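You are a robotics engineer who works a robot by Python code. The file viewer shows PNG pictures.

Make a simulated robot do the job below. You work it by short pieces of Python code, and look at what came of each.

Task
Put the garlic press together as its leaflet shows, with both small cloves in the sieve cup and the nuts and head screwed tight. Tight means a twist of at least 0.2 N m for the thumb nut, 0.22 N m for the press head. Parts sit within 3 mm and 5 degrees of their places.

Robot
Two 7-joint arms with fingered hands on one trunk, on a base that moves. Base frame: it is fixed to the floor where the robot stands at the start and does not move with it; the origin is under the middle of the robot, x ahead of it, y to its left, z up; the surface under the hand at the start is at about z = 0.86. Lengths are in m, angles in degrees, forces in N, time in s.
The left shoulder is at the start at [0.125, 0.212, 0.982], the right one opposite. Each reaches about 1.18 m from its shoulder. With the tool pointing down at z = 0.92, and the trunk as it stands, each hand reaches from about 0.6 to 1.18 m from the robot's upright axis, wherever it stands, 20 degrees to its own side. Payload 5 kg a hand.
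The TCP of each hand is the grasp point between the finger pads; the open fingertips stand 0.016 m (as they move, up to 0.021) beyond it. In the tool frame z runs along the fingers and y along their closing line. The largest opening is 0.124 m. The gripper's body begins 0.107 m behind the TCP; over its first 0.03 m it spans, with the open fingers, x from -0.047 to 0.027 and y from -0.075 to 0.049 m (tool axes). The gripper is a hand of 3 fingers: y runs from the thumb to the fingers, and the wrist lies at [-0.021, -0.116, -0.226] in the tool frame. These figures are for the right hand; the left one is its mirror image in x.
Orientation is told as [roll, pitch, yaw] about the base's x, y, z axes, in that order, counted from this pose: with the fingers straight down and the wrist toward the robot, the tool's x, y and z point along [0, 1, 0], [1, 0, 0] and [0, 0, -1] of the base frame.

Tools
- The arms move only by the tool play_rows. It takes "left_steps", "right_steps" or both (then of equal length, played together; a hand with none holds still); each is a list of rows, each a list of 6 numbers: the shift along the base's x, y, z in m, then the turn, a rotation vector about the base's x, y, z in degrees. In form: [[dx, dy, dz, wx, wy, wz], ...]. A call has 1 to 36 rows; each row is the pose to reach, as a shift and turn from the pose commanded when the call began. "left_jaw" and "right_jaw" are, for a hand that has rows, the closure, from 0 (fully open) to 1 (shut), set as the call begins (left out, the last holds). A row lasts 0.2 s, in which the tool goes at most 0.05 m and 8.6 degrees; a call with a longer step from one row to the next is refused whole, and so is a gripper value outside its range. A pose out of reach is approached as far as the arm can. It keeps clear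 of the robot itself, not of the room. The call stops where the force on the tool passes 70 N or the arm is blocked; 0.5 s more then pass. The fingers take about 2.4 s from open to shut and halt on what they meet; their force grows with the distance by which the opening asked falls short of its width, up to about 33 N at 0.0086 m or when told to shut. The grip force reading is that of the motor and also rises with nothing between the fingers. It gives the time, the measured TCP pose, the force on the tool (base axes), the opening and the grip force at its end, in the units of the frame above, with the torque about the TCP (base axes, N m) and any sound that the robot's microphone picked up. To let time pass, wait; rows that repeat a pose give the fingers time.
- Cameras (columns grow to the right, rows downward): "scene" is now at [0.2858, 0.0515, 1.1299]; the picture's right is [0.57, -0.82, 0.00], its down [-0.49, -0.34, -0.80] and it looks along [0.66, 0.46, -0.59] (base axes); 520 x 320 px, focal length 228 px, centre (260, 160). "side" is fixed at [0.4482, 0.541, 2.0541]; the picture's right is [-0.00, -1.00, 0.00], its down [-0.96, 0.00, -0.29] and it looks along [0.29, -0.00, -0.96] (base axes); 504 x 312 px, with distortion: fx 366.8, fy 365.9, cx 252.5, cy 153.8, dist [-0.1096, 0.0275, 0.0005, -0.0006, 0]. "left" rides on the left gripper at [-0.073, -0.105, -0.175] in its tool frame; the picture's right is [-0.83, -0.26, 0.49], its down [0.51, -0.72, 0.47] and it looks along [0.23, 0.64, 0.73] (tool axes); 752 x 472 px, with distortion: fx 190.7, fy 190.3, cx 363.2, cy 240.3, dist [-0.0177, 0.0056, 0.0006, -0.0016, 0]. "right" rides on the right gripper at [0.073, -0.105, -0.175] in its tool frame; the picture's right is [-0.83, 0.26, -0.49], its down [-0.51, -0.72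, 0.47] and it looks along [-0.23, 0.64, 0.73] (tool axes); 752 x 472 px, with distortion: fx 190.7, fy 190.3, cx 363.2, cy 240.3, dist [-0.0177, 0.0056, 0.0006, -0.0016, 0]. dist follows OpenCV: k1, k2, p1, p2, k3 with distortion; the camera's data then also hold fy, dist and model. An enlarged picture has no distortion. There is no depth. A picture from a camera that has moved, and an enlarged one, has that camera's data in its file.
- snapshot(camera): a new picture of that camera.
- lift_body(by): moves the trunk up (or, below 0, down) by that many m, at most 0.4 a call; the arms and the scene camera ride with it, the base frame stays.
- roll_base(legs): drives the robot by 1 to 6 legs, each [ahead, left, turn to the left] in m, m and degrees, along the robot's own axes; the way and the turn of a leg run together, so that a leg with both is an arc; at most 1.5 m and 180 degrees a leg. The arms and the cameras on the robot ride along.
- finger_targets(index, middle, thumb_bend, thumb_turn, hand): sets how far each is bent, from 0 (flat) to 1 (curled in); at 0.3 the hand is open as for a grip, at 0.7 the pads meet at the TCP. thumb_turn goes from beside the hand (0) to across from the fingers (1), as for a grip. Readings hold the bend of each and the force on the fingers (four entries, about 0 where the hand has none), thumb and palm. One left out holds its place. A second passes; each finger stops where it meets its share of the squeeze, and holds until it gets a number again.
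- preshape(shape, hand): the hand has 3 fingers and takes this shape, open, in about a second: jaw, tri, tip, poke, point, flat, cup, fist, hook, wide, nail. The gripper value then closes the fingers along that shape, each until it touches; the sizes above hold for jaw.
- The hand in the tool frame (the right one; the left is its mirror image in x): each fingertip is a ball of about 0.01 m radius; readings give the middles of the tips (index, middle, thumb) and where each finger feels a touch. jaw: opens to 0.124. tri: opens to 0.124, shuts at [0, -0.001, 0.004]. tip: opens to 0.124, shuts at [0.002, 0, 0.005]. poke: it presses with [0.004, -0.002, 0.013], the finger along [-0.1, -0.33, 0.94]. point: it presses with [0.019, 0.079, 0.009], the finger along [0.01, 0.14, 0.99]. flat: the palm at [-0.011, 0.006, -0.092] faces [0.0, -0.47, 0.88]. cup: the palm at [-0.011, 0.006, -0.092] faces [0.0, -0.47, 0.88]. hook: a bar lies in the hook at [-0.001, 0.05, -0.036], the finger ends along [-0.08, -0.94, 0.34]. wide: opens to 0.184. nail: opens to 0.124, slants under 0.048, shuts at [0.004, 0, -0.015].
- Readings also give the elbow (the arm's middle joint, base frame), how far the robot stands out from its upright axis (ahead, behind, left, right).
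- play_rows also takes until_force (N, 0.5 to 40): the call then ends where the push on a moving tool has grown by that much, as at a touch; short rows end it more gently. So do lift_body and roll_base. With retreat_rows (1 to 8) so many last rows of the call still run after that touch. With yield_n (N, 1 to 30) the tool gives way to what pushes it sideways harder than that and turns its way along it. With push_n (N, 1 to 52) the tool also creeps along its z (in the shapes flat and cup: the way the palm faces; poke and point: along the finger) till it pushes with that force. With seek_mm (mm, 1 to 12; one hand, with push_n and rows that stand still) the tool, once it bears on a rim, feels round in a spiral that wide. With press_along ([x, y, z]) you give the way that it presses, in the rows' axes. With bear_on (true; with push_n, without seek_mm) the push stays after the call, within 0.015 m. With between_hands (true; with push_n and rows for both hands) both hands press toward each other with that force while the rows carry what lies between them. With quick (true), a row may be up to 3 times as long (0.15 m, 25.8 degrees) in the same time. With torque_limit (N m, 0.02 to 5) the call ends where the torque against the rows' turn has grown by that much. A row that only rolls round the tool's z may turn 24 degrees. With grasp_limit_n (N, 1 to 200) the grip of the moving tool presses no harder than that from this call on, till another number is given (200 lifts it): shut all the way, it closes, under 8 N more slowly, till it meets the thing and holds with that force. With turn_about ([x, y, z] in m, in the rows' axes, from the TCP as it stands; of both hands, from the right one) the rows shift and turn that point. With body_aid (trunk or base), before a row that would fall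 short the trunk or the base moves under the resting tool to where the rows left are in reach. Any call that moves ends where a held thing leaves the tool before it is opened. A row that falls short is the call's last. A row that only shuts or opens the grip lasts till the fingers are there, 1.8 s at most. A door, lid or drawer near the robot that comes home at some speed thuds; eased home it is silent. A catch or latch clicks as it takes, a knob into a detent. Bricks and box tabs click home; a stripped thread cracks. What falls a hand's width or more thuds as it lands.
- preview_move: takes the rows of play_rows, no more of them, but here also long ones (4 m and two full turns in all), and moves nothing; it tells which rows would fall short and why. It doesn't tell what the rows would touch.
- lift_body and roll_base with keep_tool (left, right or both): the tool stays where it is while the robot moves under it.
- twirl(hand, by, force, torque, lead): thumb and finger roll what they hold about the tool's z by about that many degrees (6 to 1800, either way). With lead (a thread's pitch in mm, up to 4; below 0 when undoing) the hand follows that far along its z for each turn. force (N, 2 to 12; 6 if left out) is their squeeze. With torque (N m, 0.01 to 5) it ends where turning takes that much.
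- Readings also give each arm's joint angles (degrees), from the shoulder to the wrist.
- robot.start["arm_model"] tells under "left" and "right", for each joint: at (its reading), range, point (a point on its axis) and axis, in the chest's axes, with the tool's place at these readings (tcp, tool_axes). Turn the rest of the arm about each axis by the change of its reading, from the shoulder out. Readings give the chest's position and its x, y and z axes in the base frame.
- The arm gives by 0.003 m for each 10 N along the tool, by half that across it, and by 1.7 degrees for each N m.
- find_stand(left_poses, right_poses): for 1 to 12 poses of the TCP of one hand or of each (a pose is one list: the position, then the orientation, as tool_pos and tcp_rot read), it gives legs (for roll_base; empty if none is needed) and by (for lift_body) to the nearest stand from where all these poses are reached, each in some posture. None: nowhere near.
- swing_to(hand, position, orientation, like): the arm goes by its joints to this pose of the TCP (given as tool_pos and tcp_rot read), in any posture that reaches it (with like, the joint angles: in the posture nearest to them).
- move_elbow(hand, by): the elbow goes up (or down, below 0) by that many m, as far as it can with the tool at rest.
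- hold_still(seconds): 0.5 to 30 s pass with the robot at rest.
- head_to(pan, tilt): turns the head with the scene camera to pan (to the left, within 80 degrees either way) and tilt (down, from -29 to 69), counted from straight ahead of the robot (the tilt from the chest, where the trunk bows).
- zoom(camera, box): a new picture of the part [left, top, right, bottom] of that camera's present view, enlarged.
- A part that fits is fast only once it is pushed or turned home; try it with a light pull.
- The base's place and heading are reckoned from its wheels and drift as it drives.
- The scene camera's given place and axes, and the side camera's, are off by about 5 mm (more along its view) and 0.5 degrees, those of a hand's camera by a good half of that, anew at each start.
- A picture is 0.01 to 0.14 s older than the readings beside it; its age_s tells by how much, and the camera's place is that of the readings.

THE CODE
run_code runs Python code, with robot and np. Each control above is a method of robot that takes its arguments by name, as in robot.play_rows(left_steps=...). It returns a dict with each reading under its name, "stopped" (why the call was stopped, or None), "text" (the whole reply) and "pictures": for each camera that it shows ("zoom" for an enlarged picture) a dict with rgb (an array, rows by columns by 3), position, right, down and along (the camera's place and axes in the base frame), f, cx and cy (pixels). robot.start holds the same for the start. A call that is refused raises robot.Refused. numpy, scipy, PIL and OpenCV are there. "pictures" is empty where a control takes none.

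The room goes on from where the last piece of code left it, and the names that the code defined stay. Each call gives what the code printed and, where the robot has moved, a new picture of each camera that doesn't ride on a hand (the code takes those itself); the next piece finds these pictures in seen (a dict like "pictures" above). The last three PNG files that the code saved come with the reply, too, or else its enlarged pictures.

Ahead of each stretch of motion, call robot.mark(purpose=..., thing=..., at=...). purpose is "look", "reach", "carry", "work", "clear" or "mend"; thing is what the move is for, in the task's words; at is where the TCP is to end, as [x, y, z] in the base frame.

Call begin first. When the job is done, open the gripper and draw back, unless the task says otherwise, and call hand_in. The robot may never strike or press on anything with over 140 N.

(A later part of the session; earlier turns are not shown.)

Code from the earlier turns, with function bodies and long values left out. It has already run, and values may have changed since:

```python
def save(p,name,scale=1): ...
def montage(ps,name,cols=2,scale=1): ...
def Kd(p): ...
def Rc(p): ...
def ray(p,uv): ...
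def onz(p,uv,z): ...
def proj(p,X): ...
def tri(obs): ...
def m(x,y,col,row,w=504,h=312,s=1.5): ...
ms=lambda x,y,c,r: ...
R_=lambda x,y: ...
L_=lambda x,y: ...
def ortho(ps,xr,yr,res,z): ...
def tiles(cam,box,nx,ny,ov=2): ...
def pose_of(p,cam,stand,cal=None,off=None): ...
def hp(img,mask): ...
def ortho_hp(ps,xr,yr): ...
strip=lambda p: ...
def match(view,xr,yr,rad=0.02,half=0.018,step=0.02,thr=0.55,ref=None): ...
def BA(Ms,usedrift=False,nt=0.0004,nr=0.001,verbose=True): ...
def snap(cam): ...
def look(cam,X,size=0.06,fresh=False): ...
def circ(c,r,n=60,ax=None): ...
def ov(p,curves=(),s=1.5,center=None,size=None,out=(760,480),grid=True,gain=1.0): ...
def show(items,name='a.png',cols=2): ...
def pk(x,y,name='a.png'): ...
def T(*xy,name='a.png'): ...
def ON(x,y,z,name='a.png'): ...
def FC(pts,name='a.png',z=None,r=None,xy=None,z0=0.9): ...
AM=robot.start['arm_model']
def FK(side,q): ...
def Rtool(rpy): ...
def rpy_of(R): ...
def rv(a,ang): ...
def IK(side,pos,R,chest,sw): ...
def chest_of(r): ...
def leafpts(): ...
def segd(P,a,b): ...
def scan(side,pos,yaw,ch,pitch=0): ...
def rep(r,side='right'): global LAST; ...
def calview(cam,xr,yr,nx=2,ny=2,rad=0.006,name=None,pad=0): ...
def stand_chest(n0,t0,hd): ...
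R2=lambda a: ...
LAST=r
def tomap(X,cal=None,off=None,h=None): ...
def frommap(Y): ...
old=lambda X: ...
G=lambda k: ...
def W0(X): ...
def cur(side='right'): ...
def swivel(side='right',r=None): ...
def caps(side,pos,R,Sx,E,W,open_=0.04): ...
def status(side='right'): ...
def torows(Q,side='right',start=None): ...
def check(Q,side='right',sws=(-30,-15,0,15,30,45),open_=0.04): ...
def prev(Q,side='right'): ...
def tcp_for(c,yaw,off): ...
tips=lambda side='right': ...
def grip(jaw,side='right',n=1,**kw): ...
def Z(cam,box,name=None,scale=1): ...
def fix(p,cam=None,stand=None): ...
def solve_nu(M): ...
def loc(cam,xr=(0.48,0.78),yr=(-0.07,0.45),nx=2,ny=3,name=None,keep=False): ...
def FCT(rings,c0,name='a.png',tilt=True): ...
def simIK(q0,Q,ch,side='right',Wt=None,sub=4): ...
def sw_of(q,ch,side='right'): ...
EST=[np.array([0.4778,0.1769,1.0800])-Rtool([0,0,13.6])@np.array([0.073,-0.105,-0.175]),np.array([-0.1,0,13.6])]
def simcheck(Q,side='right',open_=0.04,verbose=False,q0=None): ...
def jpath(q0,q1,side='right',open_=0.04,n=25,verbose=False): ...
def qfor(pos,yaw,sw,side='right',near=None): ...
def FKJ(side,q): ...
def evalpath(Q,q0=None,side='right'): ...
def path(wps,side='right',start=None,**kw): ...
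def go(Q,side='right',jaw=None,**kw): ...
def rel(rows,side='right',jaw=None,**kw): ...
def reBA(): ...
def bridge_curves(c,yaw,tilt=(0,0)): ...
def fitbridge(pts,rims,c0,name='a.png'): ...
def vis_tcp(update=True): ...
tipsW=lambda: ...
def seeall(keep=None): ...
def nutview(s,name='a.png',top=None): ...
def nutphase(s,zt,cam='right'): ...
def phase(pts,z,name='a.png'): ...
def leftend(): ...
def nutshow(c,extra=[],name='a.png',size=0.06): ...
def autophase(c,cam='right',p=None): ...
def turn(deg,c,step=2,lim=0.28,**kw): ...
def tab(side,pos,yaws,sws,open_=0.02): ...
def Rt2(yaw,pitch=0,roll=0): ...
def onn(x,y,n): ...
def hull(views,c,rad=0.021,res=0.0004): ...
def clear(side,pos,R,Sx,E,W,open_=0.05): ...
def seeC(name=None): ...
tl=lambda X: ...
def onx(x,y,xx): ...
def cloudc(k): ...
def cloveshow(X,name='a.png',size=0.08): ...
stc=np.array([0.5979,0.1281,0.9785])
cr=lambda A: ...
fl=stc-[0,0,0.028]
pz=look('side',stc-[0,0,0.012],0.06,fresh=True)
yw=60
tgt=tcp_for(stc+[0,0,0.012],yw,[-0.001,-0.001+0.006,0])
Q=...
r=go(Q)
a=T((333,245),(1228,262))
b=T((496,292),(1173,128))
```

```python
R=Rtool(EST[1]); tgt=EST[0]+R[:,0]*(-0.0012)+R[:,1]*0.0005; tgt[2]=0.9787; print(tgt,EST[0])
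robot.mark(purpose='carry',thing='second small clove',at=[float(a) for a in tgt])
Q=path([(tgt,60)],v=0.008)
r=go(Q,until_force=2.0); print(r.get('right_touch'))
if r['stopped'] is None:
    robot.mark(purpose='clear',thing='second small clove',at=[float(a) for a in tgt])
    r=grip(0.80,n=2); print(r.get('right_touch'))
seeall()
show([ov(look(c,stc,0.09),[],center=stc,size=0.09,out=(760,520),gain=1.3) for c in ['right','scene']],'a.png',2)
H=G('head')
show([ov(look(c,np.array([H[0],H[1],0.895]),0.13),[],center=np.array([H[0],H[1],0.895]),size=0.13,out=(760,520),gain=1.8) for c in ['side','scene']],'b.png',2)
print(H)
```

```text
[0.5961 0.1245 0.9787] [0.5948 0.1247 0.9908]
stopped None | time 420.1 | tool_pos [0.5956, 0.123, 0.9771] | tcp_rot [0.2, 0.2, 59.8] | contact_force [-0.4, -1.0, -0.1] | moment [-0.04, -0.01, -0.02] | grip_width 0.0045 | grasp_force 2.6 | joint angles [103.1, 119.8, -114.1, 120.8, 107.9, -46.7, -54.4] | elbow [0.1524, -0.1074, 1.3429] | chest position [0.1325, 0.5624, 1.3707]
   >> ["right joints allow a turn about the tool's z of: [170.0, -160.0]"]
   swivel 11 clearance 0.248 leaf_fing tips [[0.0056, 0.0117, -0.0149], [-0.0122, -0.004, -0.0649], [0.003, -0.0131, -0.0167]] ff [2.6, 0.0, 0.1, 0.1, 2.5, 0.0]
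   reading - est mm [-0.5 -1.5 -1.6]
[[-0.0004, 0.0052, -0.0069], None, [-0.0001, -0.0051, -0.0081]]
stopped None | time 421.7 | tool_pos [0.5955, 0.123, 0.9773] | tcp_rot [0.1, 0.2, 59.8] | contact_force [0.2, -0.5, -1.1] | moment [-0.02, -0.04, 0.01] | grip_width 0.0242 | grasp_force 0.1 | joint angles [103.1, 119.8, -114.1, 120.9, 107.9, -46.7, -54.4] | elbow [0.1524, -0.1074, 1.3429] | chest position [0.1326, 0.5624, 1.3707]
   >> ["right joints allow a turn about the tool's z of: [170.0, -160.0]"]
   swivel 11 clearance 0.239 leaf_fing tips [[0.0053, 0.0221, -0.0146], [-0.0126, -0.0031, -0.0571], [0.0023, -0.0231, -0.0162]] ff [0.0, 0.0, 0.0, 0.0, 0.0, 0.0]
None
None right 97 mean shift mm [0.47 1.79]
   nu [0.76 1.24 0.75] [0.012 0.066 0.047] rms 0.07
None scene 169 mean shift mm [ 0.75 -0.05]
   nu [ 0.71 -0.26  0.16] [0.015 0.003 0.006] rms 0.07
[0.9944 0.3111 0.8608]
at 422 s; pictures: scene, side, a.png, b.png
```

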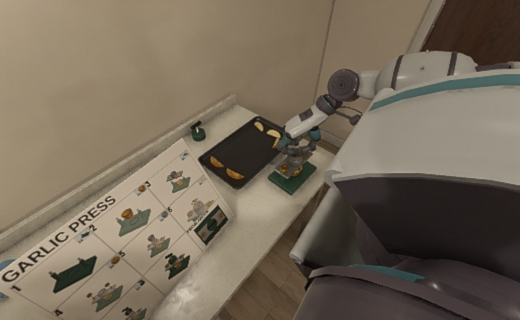

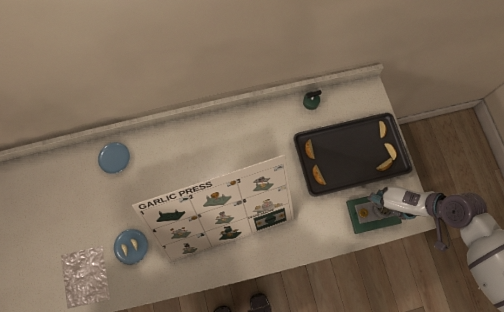

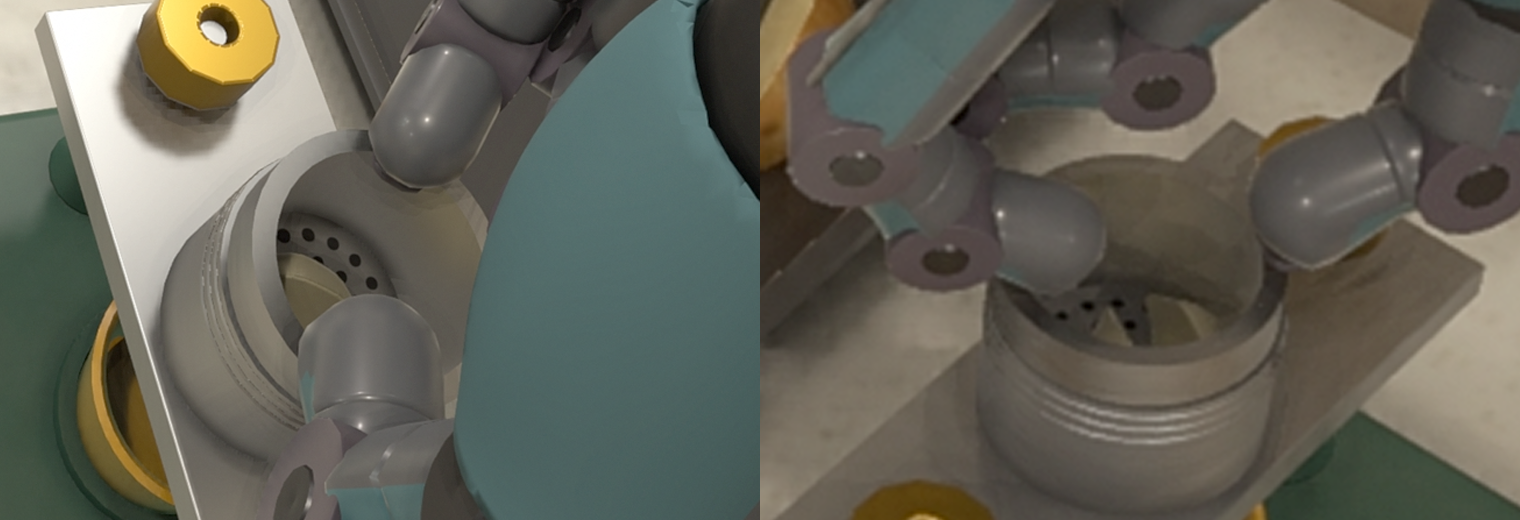

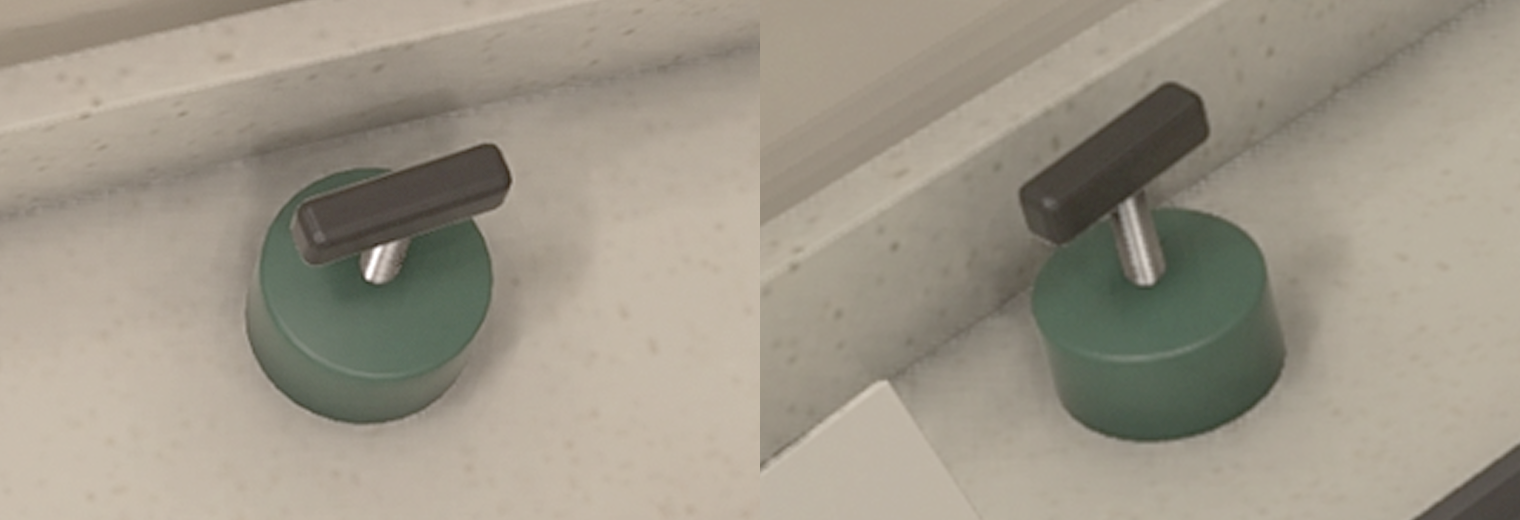

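```python
vis_tcp()
loc('scene',(0.8,1.08),(0.1,0.55),2,2)
Hc=np.array([H[0],H[1],0.895])
TH0=0.8608
show([ov(look(c,Hc,0.11),[circ((H[0],H[1],TH0),0.029),circ((H[0],H[1],TH0+0.028),0.029),[np.array([H[0],H[1],TH0+0.073])]],center=Hc,size=0.11,out=(780,640),gain=1.8) for c in ['side','scene']],'a.png',2)
ch=chest_of(LAST)
print((0,10,20,30,40)); tab('right',np.array([H[0],H[1],0.887]),[80,85,90,95],(0,10,20,30,40),open_=0.037)
```

```text
vision tcp [0.5962 0.1242 0.9777] minus est mm [ 0.2 -0.4 -1. ] minus reading [0.7 1.2 0.4] rpy [ 0.06  0.25 59.78]
None scene 53 mean shift mm [1.44 0.04]
   nu [ 1.05 -0.51 -0.29] [ 0.013 -0.024  0.029] rms 0.06
(0, 10, 20, 30, 40)
right 80  0.016fin -60 0.016fin -56 0.016fin -52 0.016fin -49 0.016fin   x
right 85  0.019han -64 0.019han -60 0.019han -56 0.019han -53 0.019han   x
right 90  0.016han -67 0.016han -64 0.016han -60 0.016han -58 0.016han -56
right 95  0.009for -71 0.009for -68 0.009for -65 0.009for -62 0.009for -61
at 422 s; pictures: a.png
```

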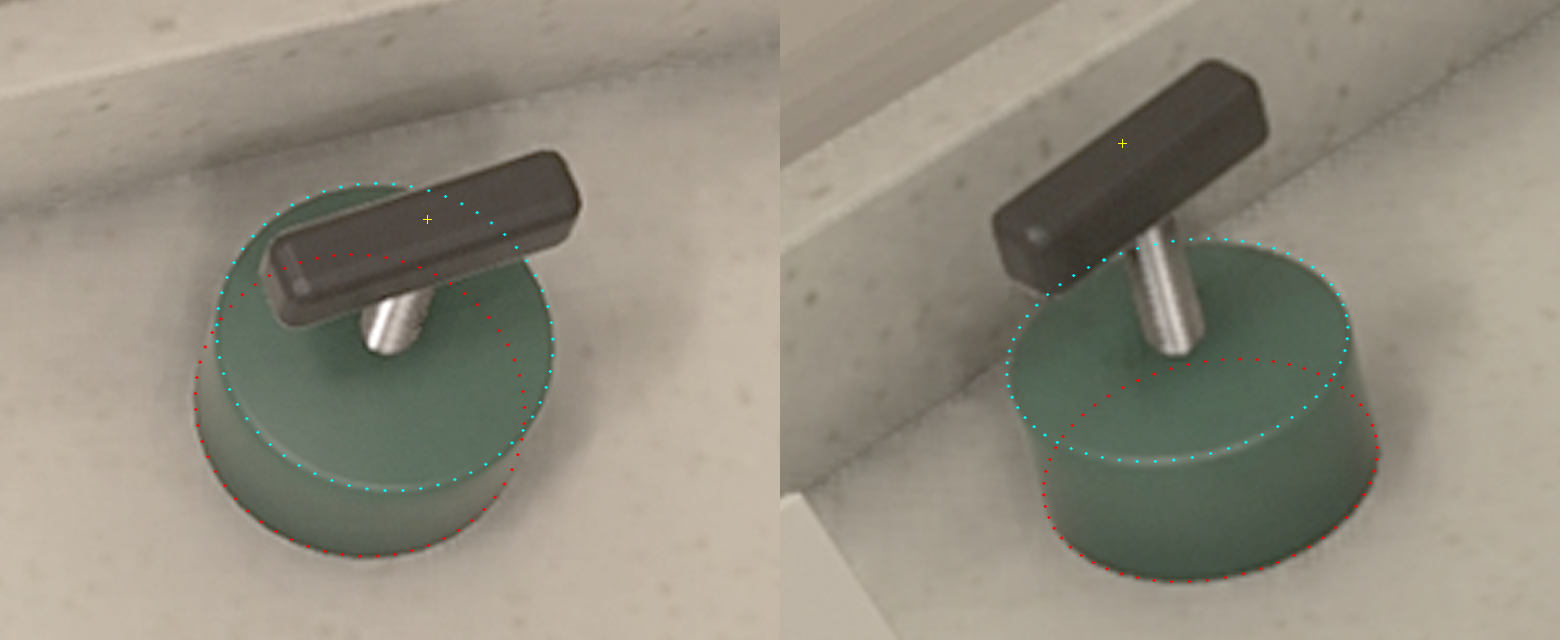

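```python
Hg=np.array([H[0],H[1],0.886]); YH=86
up=EST[0]+[0.02,0.008,0.06]
Q1=path([(EST[0]+[0.002,0.001,0.02],60),(up,62)])
qs=simcheck(Q1,open_=0.015)
Q2=path([((0.80,0.22,1.045),76),(Hg+[-0.012,-0.004,0.105],YH),(Hg+[0,0,0.035],YH)],start=[Q1[-1][:3],Q1[-1][3:]])
qs=simcheck(Q2,open_=0.038,q0=qs[-1])
btc=np.array([0.5975,0.1283,0.9682])
for y0 in (86,110,130):
    Q3=path([(Hg+[-0.008,-0.003,0.07],YH),((0.80,0.22,1.05),(YH+y0)/2),(btc+[0.01,0.004,0.08],y0),(btc+[0,0,0.03],y0)],start=[Hg,[0,0,YH]])
    q3=simcheck(Q3,open_=0.03,q0=qs[-1])
    Q4=[np.r_[btc+[0,0,0.02],0,0,y] for y in np.arange(y0-10,-150,-10.)]
    q4=simcheck(Q4,open_=0.03,q0=q3[-1])
    if y0==110:
        for g,q in zip(Q4,q4): print(g[5],q.round(0))
print(AM['right']['range'])
```

```text
rows 4 sw [10, 8, 6, 5] 
  min clear 0.237 leaf_fing row 1 margins [ 66.  27.  34.  22.  54.  61. 118.] min|q6| 48.0 max step [0. 1. 3. 1. 1. 3. 1.] end [ 104.  119. -106.  121.  110.  -54.  -52.]
rows 15 sw [5, 5, 5, 6, 6, 7, 9, 10, 11, 13, 14, 16, 17, 18, 19] 
  min clear 0.018 wall_hand row 15 margins [63. 29. 38. 23. 25. 54. 86.] min|q6| 54.0 max step [4. 5. 1. 7. 3. 1. 4.] end [  91.   57. -106.   58.  139.  -59.  -86.]
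rows 17 sw [20, 19, 17, 16, 14, 13, 11, 9, 8, 7, 6, 5, 5, 4, 6, 8, 8] 
  min clear 0.018 wall_hand row 1 margins [63. 32. 35. 27. 24. 47. 84.] min|q6| 58.0 max step [4. 5. 3. 7. 2. 2. 3.] end [ 105.  114. -112.  116.  118.  -63.  -78.]
rows 23 sw [10, 10, 11, 13, 15, 14, 11, 7, 4, 1, -1, -2, -3, -4, -4, -4, -4, -4, -4, -5, -8, -11, -14] 
  min clear 0.169 leaf_cam row 16 margins [ -1.  20. -20.   1.  49. -17. -17.] min|q6| 34.0 max step [ 6.  3.  5.  3. 14.  9. 20.] end [ 171.  113. -167.  122.   74. -132.  189.]
rows 17 sw [20, 19, 17, 16, 14, 13, 11, 10, 9, 8, 7, 6, 6, 5, 7, 9, 10] 
  min clear 0.018 wall_hand row 1 margins [64. 39. 36. 31. 24. 35. 75.] min|q6| 58.0 max step [4. 4. 2. 6. 2. 2. 3.] end [ 103.  108. -111.  112.  121.  -75.  -97.]
rows 25 sw [11, 10, 11, 11, 12, 14, 16, 17, 14, 10, 7, 4, 1, 0, -1, -2, -2, -2, -2, -1, -1, 0, 1, 1, 1] 
  min clear 0.168 leaf_cam row 19 margins [ 11.  21. -18.   1.  44.  -4. -18.] min|q6| 31.0 max step [ 6.  3.  4.  3. 15.  9. 20.] end [ 159.  100. -165.  123.   80. -118.  190.]
100.0 [ 103.  110. -112.  113.  120.  -69.  -90.]
90.0 [ 103.  113. -112.  115.  119.  -64.  -83.]
80.0 [ 102.  115. -112.  117.  117.  -58.  -74.]
70.0 [ 101.  117. -111.  119.  114.  -52.  -65.]
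60.0 [  99.  119. -111.  122.  110.  -46.  -55.]
50.0 [  96.  121. -110.  124.  103.  -39.  -42.]
40.0 [  93.  122. -109.  127.   94.  -34.  -25.]
30.0 [  92.  123. -109.  130.   79.  -31.   -5.]
20.0 [  96.  124. -112.  133.   65.  -34.   15.]
10.0 [ 102.  125. -115.  135.   53.  -41.   31.]
0.0 [ 107.  126. -119.  138.   44.  -48.   45.]
-10.0 [ 111.  126. -122.  139.   38.  -57.   57.]
-20.0 [ 115.  125. -125.  141.   33.  -65.   67.]
-30.0 [ 118.  124. -128.  142.   30.  -74.   78.]
-40.0 [ 121.  121. -131.  143.   28.  -83.   88.]
-50.0 [ 124.  118. -134.  142.   29.  -91.   98.]
-60.0 [ 128.  115. -138.  142.   31.  -99.  109.]
-70.0 [ 132.  112. -141.  140.   35. -105.  119.]
-80.0 [ 136.  109. -145.  139.   40. -111.  130.]
-90.0 [ 141.  107. -149.  136.   46. -115.  141.]
-100.0 [ 145.  104. -153.  134.   53. -117.  152.]
-110.0 [ 149.  102. -157.  131.   60. -119.  162.]
-120.0 [ 153.  101. -160.  129.   67. -119.  172.]
-130.0 [ 156.  100. -163.  126.   74. -119.  181.]
-140.0 [ 159.  100. -165.  123.   80. -118.  190.]
rows 17 sw [20, 19, 17, 16, 14, 13, 11, 10, 9, 8, 8, 7, 6, 6, 7, 10, 10] 
  min clear 0.018 wall_hand row 1 margins [65. 43. 37. 33. 24. 26. 62.] min|q6| 58.0 max step [4. 4. 2. 5. 2. 3. 3.] end [ 103.  103. -110.  111.  119.  -85. -110.]
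rows 27 sw [11, 11, 11, 11, 11, 12, 13, 14, 16, 17, 15, 11, 7, 4, 2, 0, -1, -1, -1, -1, -1, 0, 1, 2, 3, 4, 4] 
  min clear 0.168 leaf_cam row 21 margins [ 15.  21. -15.   1.  43.  -2. -18.] min|q6| 31.0 max step [ 6.  3.  4.  3. 15.  9. 21.] end [ 155.   98. -162.  123.   81. -116.  190.]
[[-66.0, 170.0], [-23.0, 147.0], [-147.0, 147.0], [2.0, 144.0], [-164.0, 164.0], [-115.0, 115.0], [-172.0, 172.0]]
at 422 s; pictures: none, as the robot has not moved
```

```python
robot.mark(purpose='reach',thing='press head',at=[float(a) for a in Hg])
Q1=path([(EST[0]+[0.003,0.001,0.025],60),(EST[0]+[0.04,0.018,0.07],64)])
simcheck(Q1,open_=0.015)
r=go(Q1)
r=robot.preshape(shape='tri',hand='right'); rep(r); status()
Q2=path([((0.80,0.22,1.045),76),(Hg+[-0.012,-0.004,0.105],YH),(Hg+[0,0,0.035],YH)])
qs=simcheck(Q2,open_=0.038)
pv=robot.preview_move(right_steps=torows(Q2,'right',EST)); print(pv['text'])
```

```text
rows 5 sw [10, 8, 6, 5, 4] 
  min clear 0.229 leaf_fing row 5 margins [ 66.  27.  34.  22.  53.  60. 118.] min|q6| 48.0 max step [1. 2. 3. 1. 1. 3. 1.] end [ 104.  116. -105.  120.  111.  -55.  -52.]
stopped None | time 423.2 | tool_pos [0.6367, 0.1423, 1.0457] | tcp_rot [-0.1, -0.1, 64.3] | contact_force [-0.1, -0.4, -0.1] | moment [0.0, 0.04, -0.02] | grip_width 0.0246 | grasp_force 0.1 | joint angles [105.3, 115.8, -105.8, 119.8, 111.4, -55.6, -52.4] | elbow [0.1898, -0.1099, 1.3389] | chest position [0.1333, 0.5636, 1.3711]
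   >> ["right joints allow a turn about the tool's z of: [180.0, -160.0]"]
   swivel 4 clearance 0.231 leaf_fing tips [[0.0053, 0.0221, -0.0146], [-0.0126, -0.0031, -0.0571], [0.0023, -0.0231, -0.0162]] ff [0.0, 0.1, 0.0, 0.1, 0.1, 0.1]
   reading - est mm [ 0.5  0.1 -2. ]
stopped None | time 424.1 | tool_pos [0.6371, 0.1424, 1.0457] | tcp_rot [-0.1, -0.2, 64.3] | contact_force [-0.3, -0.7, -0.1] | moment [0.02, -0.01, 0.0] | grip_width 0.117 | grasp_force 0.1 | joint angles [105.3, 115.8, -105.8, 119.8, 111.4, -55.6, -52.4] | elbow [0.1898, -0.1099, 1.3389] | chest position [0.133, 0.5638, 1.3709]
   swivel 4 clearance 0.190 leaf_fing tips [[0.0101, 0.0652, 0.006], [-0.0121, 0.0664, 0.0061], [0.0015, -0.0696, 0.0023]] ff [0.1, 0.0, 0.0, 0.0, 0.1, 0.0]
rows 14 sw [4, 4, 5, 6, 7, 8, 10, 11, 13, 14, 16, 18, 19, 19] 
  min clear 0.018 wall_hand row 14 margins [63. 32. 38. 25. 25. 54. 86.] min|q6| 56.0 max step [4. 6. 1. 8. 3. 1. 4.] end [  91.   57. -106.   58.  139.  -59.  -86.]
every row is in reach
right fingertips at the last pose, as now bent (base frame): [[0.987, 0.379, 0.916], [1.011, 0.381, 0.916], [0.99, 0.239, 0.918]]
at 425 s; pictures: scene, side
```

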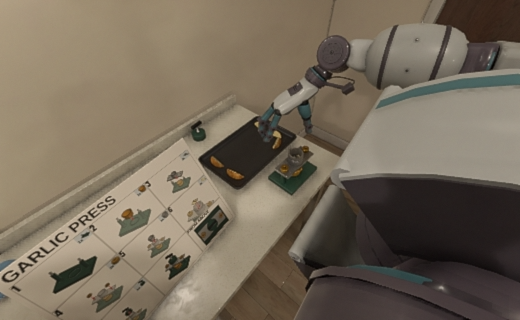

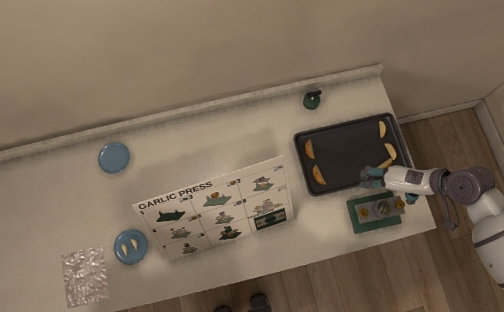

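```python
show([ov(look('side',stc-[0,0,0.012],0.06,fresh=True),[],center=stc-[0,0,0.012],size=0.06,out=(760,520),gain=1.6)],'b.png',1)
r=go(Q2,jaw=0.39,grasp_limit_n=20)
loc('right',(0.85,1.09),(0.15,0.5),2,2); loc('scene',(0.8,1.08),(0.1,0.55),2,2); snap('side'); vis_tcp()
Hc=np.array([H[0],H[1],0.895])
show([ov(look(c,Hc,0.13),[circ((H[0],H[1],TH0),0.029),circ((H[0],H[1],TH0+0.028),0.029),[np.array([H[0],H[1],TH0+0.073])]]+[[t] for t in tipsW()],center=Hc,size=0.13,out=(780,640),gain=1.8) for c in ['right','scene']],'a.png',2)
print(tipsW()-Hg)
```

```text
stopped None | time 431.3 | tool_pos [0.9953, 0.3108, 0.921] | tcp_rot [-0.1, -0.1, 86.2] | contact_force [0.3, 0.0, 0.2] | moment [0.0, -0.05, -0.02] | grip_width 0.075 | grasp_force 0.0 | joint angles [89.9, 56.2, -105.8, 57.5, 139.4, -58.6, -86.9] | elbow [0.6101, 0.0979, 1.3135] | chest position [0.1308, 0.5626, 1.3732]
   >> ["right joints allow a turn about the tool's z of: [50.0, -60.0]"]
   swivel 19 clearance 0.018 wall_hand tips [[0.0129, 0.0467, 0.0051], [-0.0126, 0.0482, 0.0046], [-0.0004, -0.0484, 0.0035]] ff [0.0, 0.1, 0.0, 0.1, 0.1, 0.0]
   reading - est mm [ 0.9 -0.3  0. ]
None right 76 mean shift mm [-0.39 -0.1 ]
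   nu [-0.41 -0.38 -0.24] [ 0.065 -0.027  0.035] rms 0.08
None scene 47 mean shift mm [1.34 0.15]
   nu [ 0.8  -0.34 -0.3 ] [ 0.02  -0.034  0.021] rms 0.07
   vision tcp [0.9949 0.312  0.9207] minus est mm [ 0.5  0.9 -0.3] minus reading [-0.4  1.2 -0.3] rpy [-0.02 -0.16 86.11]
[[-0.0092  0.0483  0.0297]
 [ 0.0163  0.0481  0.0302]
 [-0.0024 -0.0474  0.031 ]]
at 431 s; pictures: scene, side, b.png, a.png
```

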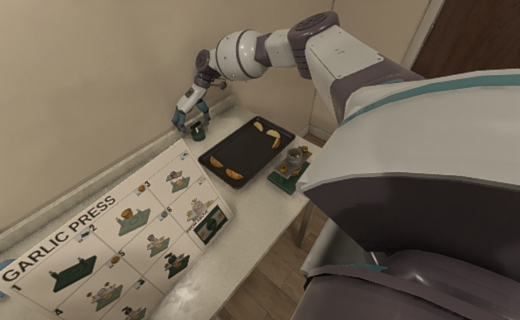

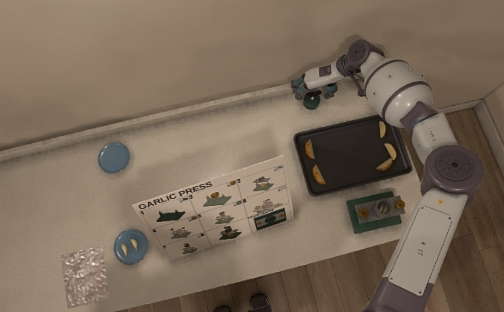

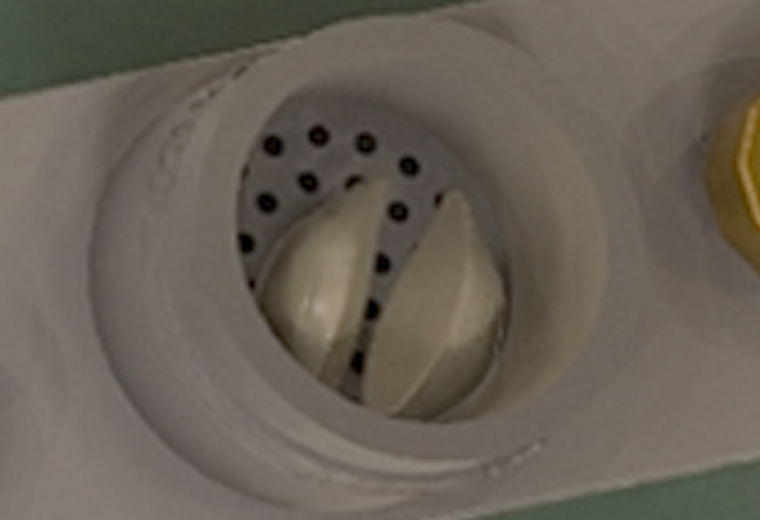

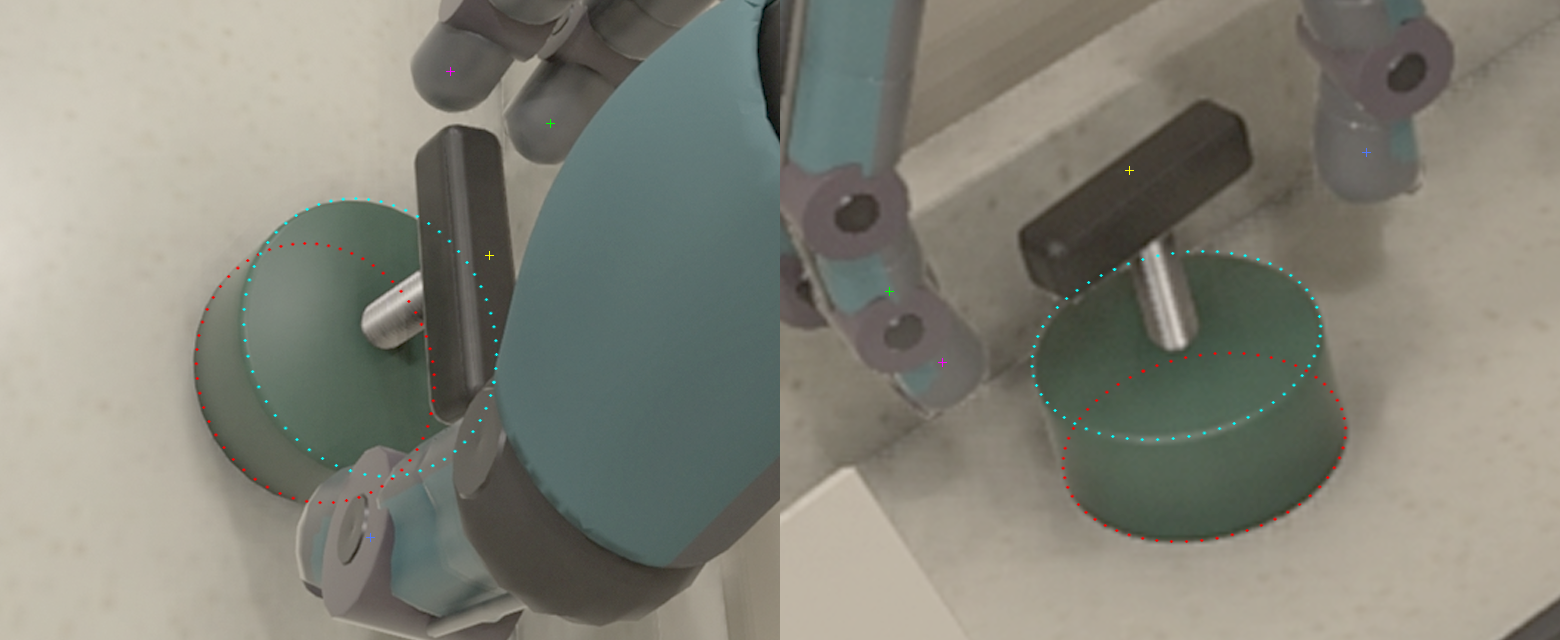

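```python
Hg=tcp_for([H[0],H[1],0.8845],YH,[0,0.0005,0])
Q=path([(Hg,YH)],v=0.015)
r=go(Q,until_force=3)
if r['stopped'] is None:
    r=grip(1.0,n=1,grasp_limit_n=20); print(r.get('right_touch'))
loc('right',(0.85,1.09),(0.15,0.5),2,2); loc('scene',(0.8,1.08),(0.1,0.55),2,2); snap('side'); vis_tcp()
show([ov(look(c,Hc,0.13),[circ((H[0],H[1],TH0),0.029),circ((H[0],H[1],TH0+0.028),0.029),[np.array([H[0],H[1],TH0+0.073])]]+[[t] for t in tipsW()],center=Hc,size=0.13,out=(780,640),gain=1.8) for c in ['right','scene']],'a.png',2)
```

```text
stopped None | time 433.3 | tool_pos [0.9944, 0.3104, 0.8844] | tcp_rot [-0.1, -0.1, 86.1] | contact_force [1.5, 0.2, 0.2] | moment [0.0, 0.01, 0.02] | grip_width 0.075 | grasp_force 0.0 | joint angles [86.8, 54.5, -105.8, 54.5, 141.5, -57.5, -90.1] | elbow [0.6121, 0.1079, 1.2927] | chest position [0.1307, 0.5625, 1.3733]
   >> ["right joints allow a turn about the tool's z of: [50.0, -50.0]"]
   swivel 21 clearance 0.019 wall_hand tips [[0.0129, 0.0467, 0.0051], [-0.0126, 0.0482, 0.0046], [-0.0004, -0.0484, 0.0035]] ff [0.0, 0.0, 0.0, 0.1, 0.0, 0.0]
   reading - est mm [-0.  -0.2 -0.1]
stopped None | time 435.2 | tool_pos [0.9943, 0.3106, 0.8844] | tcp_rot [-0.1, -0.1, 86.2] | contact_force [-0.7, -0.1, -0.6] | moment [0.0, 0.01, 0.04] | grip_width 0.0501 | grasp_force 20.4 | joint angles [86.8, 54.5, -105.8, 54.5, 141.5, -57.4, -90.1] | elbow [0.6121, 0.1079, 1.2927] | chest position [0.1308, 0.5625, 1.3733]
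   >> ["right joints allow a turn about the tool's z of: [50.0, -50.0]"]
   swivel 21 clearance 0.019 wall_hand tips [[0.0127, 0.0336, 0.0051], [-0.0123, 0.0357, 0.0035], [0.0001, -0.0361, 0.0034]] ff [9.5, 9.1, 0.0, 0.1, 18.0, 0.0]
[[0.0111, 0.0269, 0.0057], [-0.0104, 0.0283, 0.0042], [-0.0009, -0.0287, 0.0025]]
None right 69 mean shift mm [-0.4  -0.29]
   nu [-0.23  0.04 -0.52] [ 0.002 -0.002  0.047] rms 0.09
None scene 45 mean shift mm [1.47 0.07]
   nu [ 0.83 -0.34 -0.54] [ 0.018 -0.049  0.015] rms 0.06
   vision tcp [0.9938 0.3099 0.8846] minus est mm [-0.6 -0.8  0.1] minus reading [-0.5 -0.7  0.2] rpy [-0.06 -0.15 86.09]
at 435 s; pictures: scene, side, a.png
```

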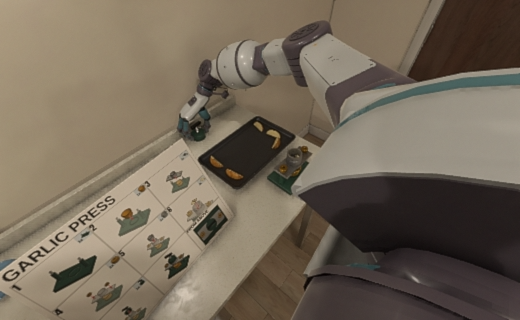

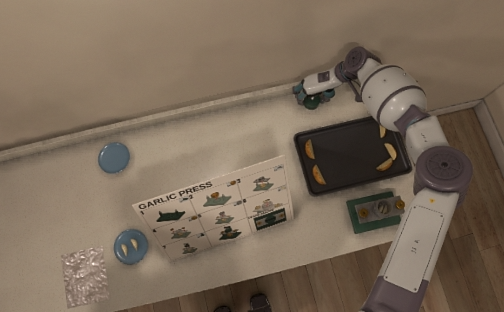

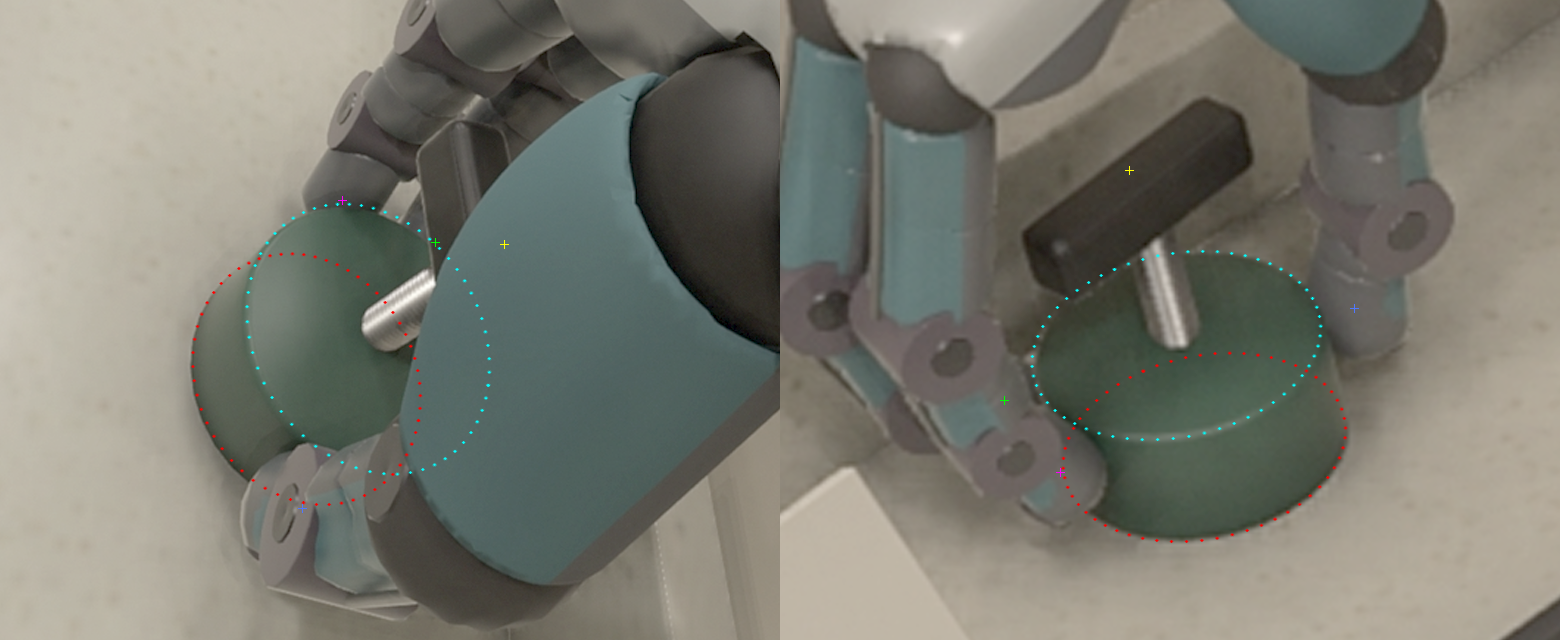

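```python
HO=Rtool(EST[1]).T@(np.array([H[0],H[1],TH0])-EST[0]); print('cap bottom centre in tool',HO)
Y0=135
tgt=tcp_for(np.r_[btc[:2],0.9785+0.009],Y0,HO)
Q=path([(EST[0]+[-0.002,-0.001,0.02],YH),(EST[0]+[-0.03,-0.01,0.085],YH),((0.80,0.22,1.045),105),(tgt+[0.025,0.01,0.035],Y0-4),(tgt,Y0)])
qs=simcheck(Q,open_=0.03)
simcheck([np.r_[btc+[0,0,0.015],0,0,y] for y in np.arange(Y0-10,-56,-10.)],open_=0.03,q0=qs[-1])
robot.mark(purpose='carry',thing='press head',at=[float(a) for a in tcp_for(np.r_[btc[:2],0.958],Y0,HO)])
r=go(Q); print(r.get('right_touch'))
seeall(); vis_tcp()
def capc(dz=0): return EST[0]+Rtool(EST[1])@(HO-[0,0,dz])
def headshow(name='a.png',size=0.11,cams=('right','scene')):
    X=np.r_[btc[:2],capc()[2]+0.005]
    show([ov(look(c,X,size),[circ(capc(),0.029),circ(capc(0.028),0.029),circ(stc,0.0255),circ(btc,0.026)],center=X,size=size,out=(780,640),gain=1.6) for c in cams],name,2)
headshow()
```

```text
cap bottom centre in tool [-0.0006  0.0013  0.0238]
rows 16 sw [20, 20, 18, 17, 15, 13, 12, 10, 9, 9, 8, 7, 7, 7, 9, 9] 
  min clear 0.020 wall_hand row 1 margins [65. 45. 37. 34. 23. 25. 59.] min|q6| 58.0 max step [4. 4. 2. 7. 3. 4. 4.] end [ 103.  102. -110.  110.  119.  -88. -113.]
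rows 19 sw [12, 12, 12, 11, 11, 12, 13, 14, 16, 18, 17, 13, 9, 5, 3, 1, -1, -2, -2] 
  min clear 0.183 leaf_cam row 19 margins [43. 21.  9.  2. 43. 20. 64.] min|q6| 30.0 max step [ 6.  3.  4.  3. 16.  9. 22.] end [ 127.  117. -138.  141.   29.  -95.  104.]
stopped None | time 438.9 | tool_pos [0.5964, 0.1269, 1.0094] | tcp_rot [-0.1, 0.2, 135.2] | contact_force [0.2, -0.3, -1.5] | moment [-0.01, 0.0, 0.0] | grip_width 0.0491 | grasp_force 19.9 | joint angles [102.7, 102.7, -108.5, 111.1, 118.5, -88.3, -112.7] | elbow [0.2998, -0.1063, 1.3546] | chest position [0.1332, 0.5626, 1.3704]
   >> ["right joints allow a turn about the tool's z of: [250.0, -80.0]"]
   swivel 9 clearance 0.237 leaf_fing tips [[0.0127, 0.0336, 0.0051], [-0.0123, 0.0357, 0.0035], [0.0007, -0.0372, 0.0044]] ff [10.0, 9.0, 0.0, 0.0, 18.2, 0.0]
   reading - est mm [-1.6 -0.1 -1.9]
[[0.0112, 0.0285, 0.0045], [-0.0101, 0.028, 0.0039], [0.0003, -0.0287, 0.004]]
None right 25 mean shift mm [-0.56  1.73]
   nu [-0.41  1.32 -0.38] [ 0.074  0.024 -0.009] rms 0.05
None scene 159 mean shift mm [ 0.76 -0.01]
   nu [ 0.81 -0.37 -0.18] [ 0.014 -0.004  0.013] rms 0.07
   vision tcp [0.597  0.1277 1.0107] minus est mm [-1.   0.7 -0.6] minus reading [0.6 0.8 1.3] rpy [ -0.14   0.17 135.1 ]
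at 439 s; pictures: scene, side, a.png
```

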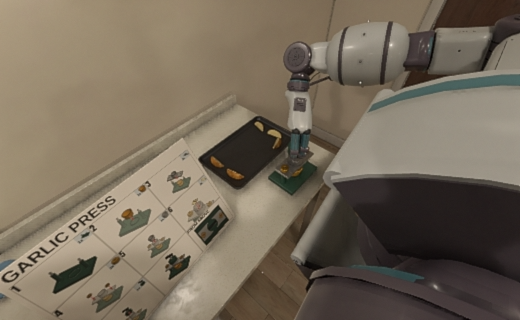

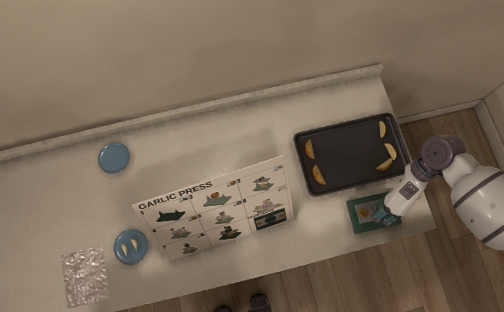

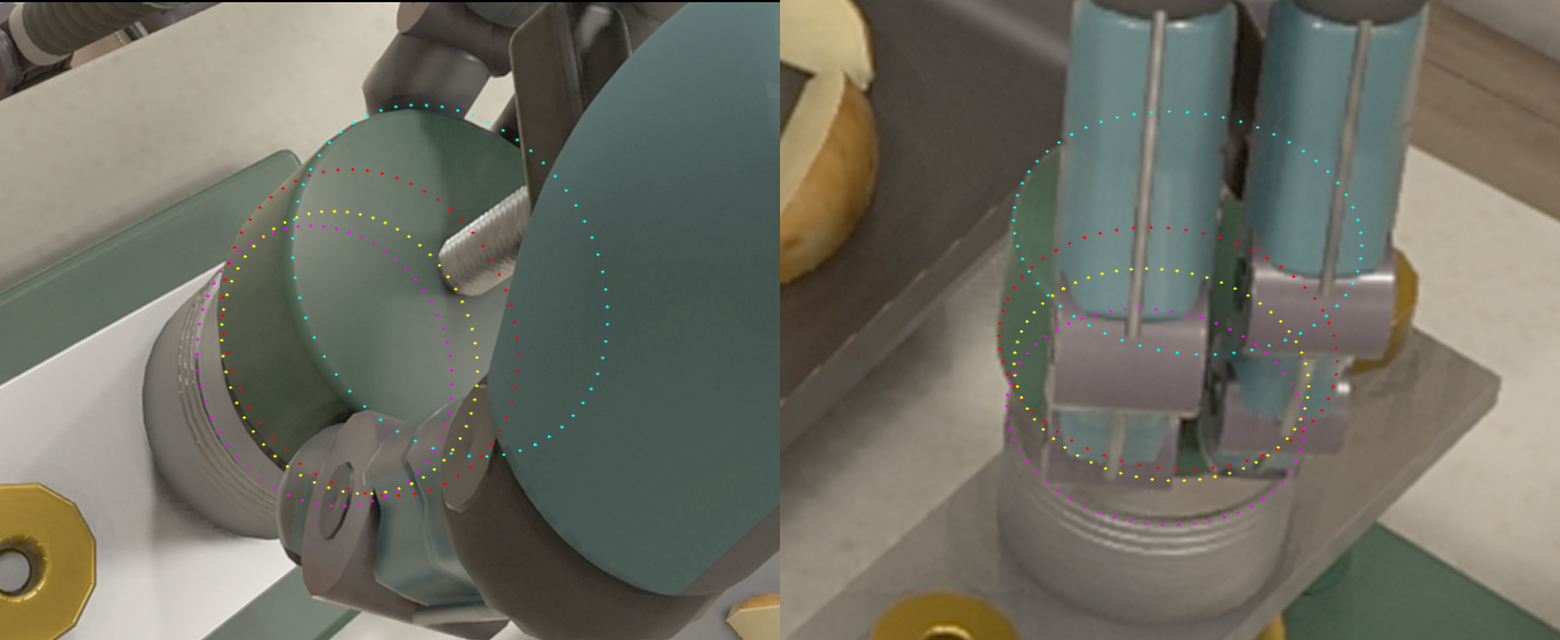

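```python
X=capc(0.012)
show([ov(look(c,X,0.085),[],center=X,size=0.085,out=(780,780),gain=1.8) for c in ('right','scene')],'a.png',2)
```

```text
at 439 s; pictures: a.png
```

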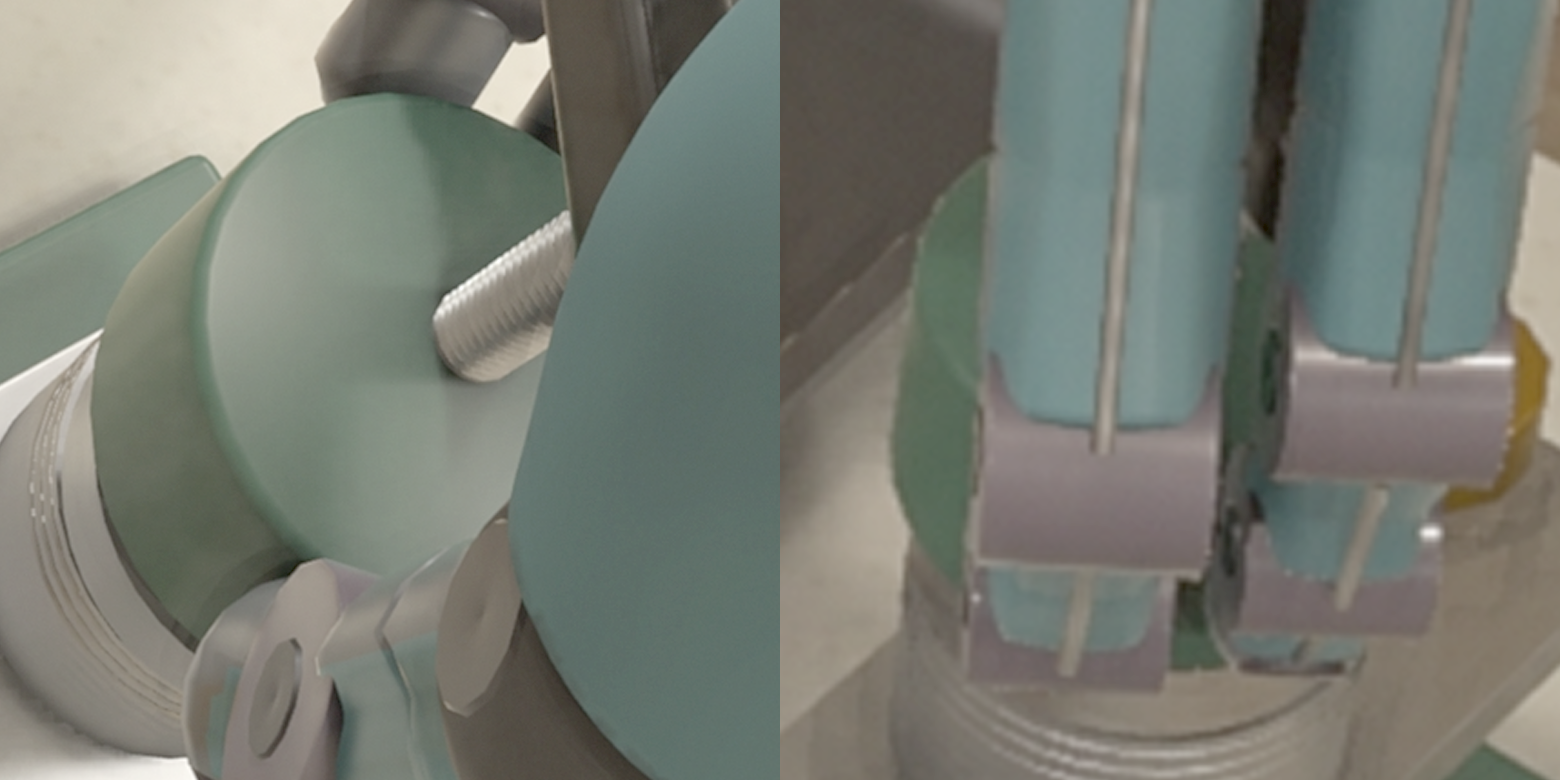

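```python
bot=[(128,274),(106,320),(93,385),(94,450),(108,515),(138,577),(165,612),(194,640),(891,440),(897,490),(915,540),(945,578),(1195,669),(1215,668)]
top=[(260,145),(300,117),(345,98),(390,93),(440,100),(490,114),(540,140),(222,195),(203,260),(200,330),(212,405),(245,480),(285,535),(915,260),(925,225),(950,183),(985,157),(1255,222),(1272,240),(925,320),(950,365),(975,388)]
x=FCT([(bot,0,0.029),(top,0.028,0.0286)],capc())
x2=FCT([(bot,0,0.029),(top,0.028,0.0286)],capc(),tilt=False)
print(capc(),btc,stc)
print('in tool',Rtool(EST[1]).T@(x[:3]-EST[0]),Rtool(EST[1]).T@(x2[:3]-EST[0]))
print('sieve flange',FC([(1000,700)],z=0.9682,r=0.026) if False else '')
X=btc+[0,0,0.0]
show([ov(look(c,X,0.085),[circ(btc,0.026),circ(btc-[0,0,0.028],0.026),circ(x[:3],0.029)],center=X,size=0.085,out=(780,700),gain=1.8) for c in ('right','scene')],'b.png',2)
```

```text
centre [0.5949 0.1335 0.9825] lean x,y deg [ 4.22 -8.93] radii [0.02 0.02] rms 2.73
centre [0.5959 0.1304 0.9821] lean x,y deg [-0. -0.] radii [0.02 0.02] rms 2.96
[0.5966 0.129  0.9869] [0.5975 0.1283 0.9682] [0.5979 0.1281 0.9785]
in tool [-0.0026  0.0057  0.0282] [-0.001   0.0027  0.0286]
sieve flange
at 439 s; pictures: b.png
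```

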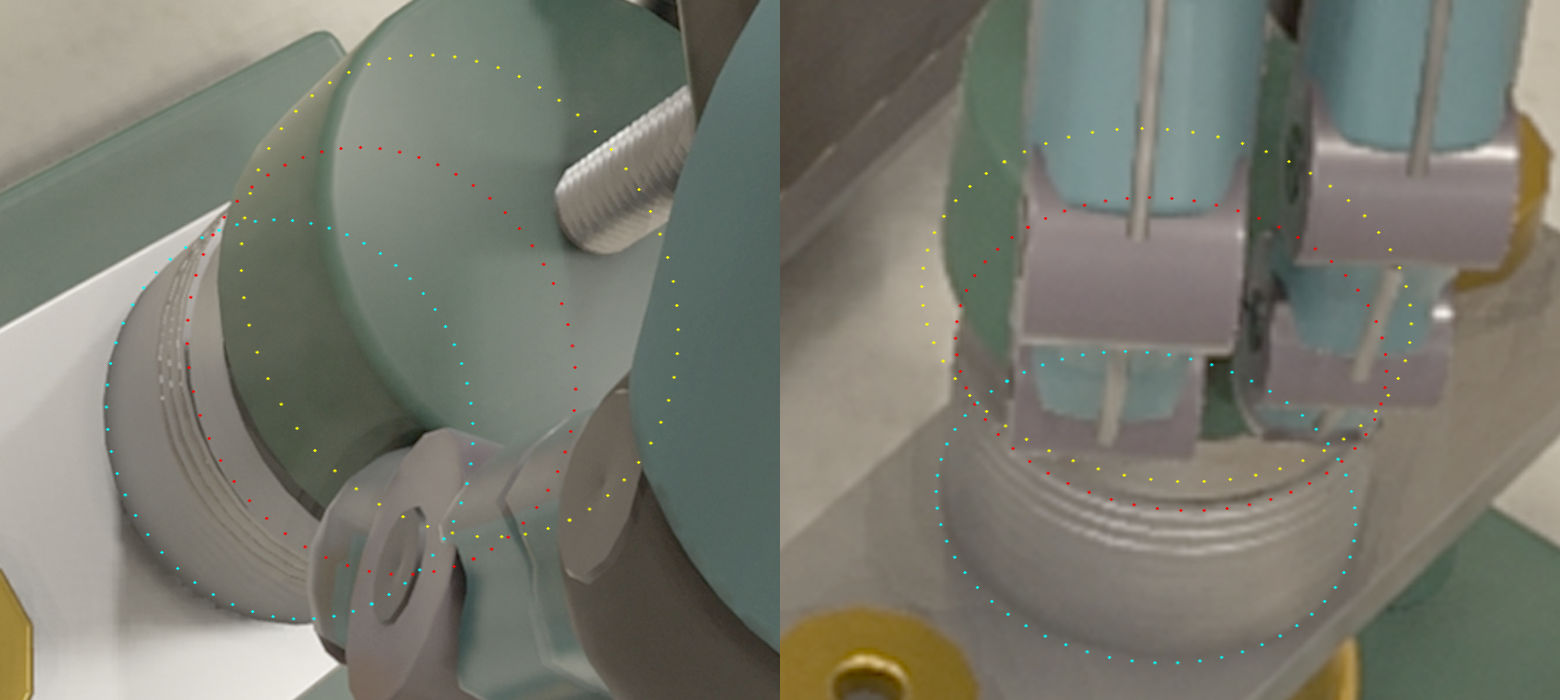

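```python
for pts,dz,rr in [(bot,0,0.029),(top,0.028,0.0286)]:
    c=capc(dz)
    for x_,y_ in pts:
        O,V=ray(*pk(x_,y_,'a.png')); P=O+V*(c[2]-O[2])/V[2]; print((x_,y_),round((np.linalg.norm(P-c)-rr)*1000,1),end='; ')
    print()
```

```text
(128, 274) 0.5; (106, 320) 0.6; (93, 385) 0.7; (94, 450) 1.0; (108, 515) 1.4; (138, 577) 1.7; (165, 612) 1.7; (194, 640) 1.6; (891, 440) 0.3; (897, 490) 0.2; (915, 540) 0.7; (945, 578) 0.9; (1195, 669) 1.2; (1215, 668) 1.2; 
(260, 145) 0.7; (300, 117) 0.2; (345, 98) -0.0; (390, 93) -0.4; (440, 100) -1.0; (490, 114) -0.9; (540, 140) -0.8; (222, 195) 1.1; (203, 260) 1.1; (200, 330) 1.2; (212, 405) 1.6; (245, 480) 1.7; (285, 535) 1.7; (915, 260) 0.6; (925, 225) 0.3; (950, 183) 0.3; (985, 157) -0.3; (1255, 222) -15.8; (1272, 240) -16.5; (925, 320) 0.4; (950, 365) 0.4; (975, 388) -0.0; 
at 439 s; pictures: none, as the robot has not moved
```

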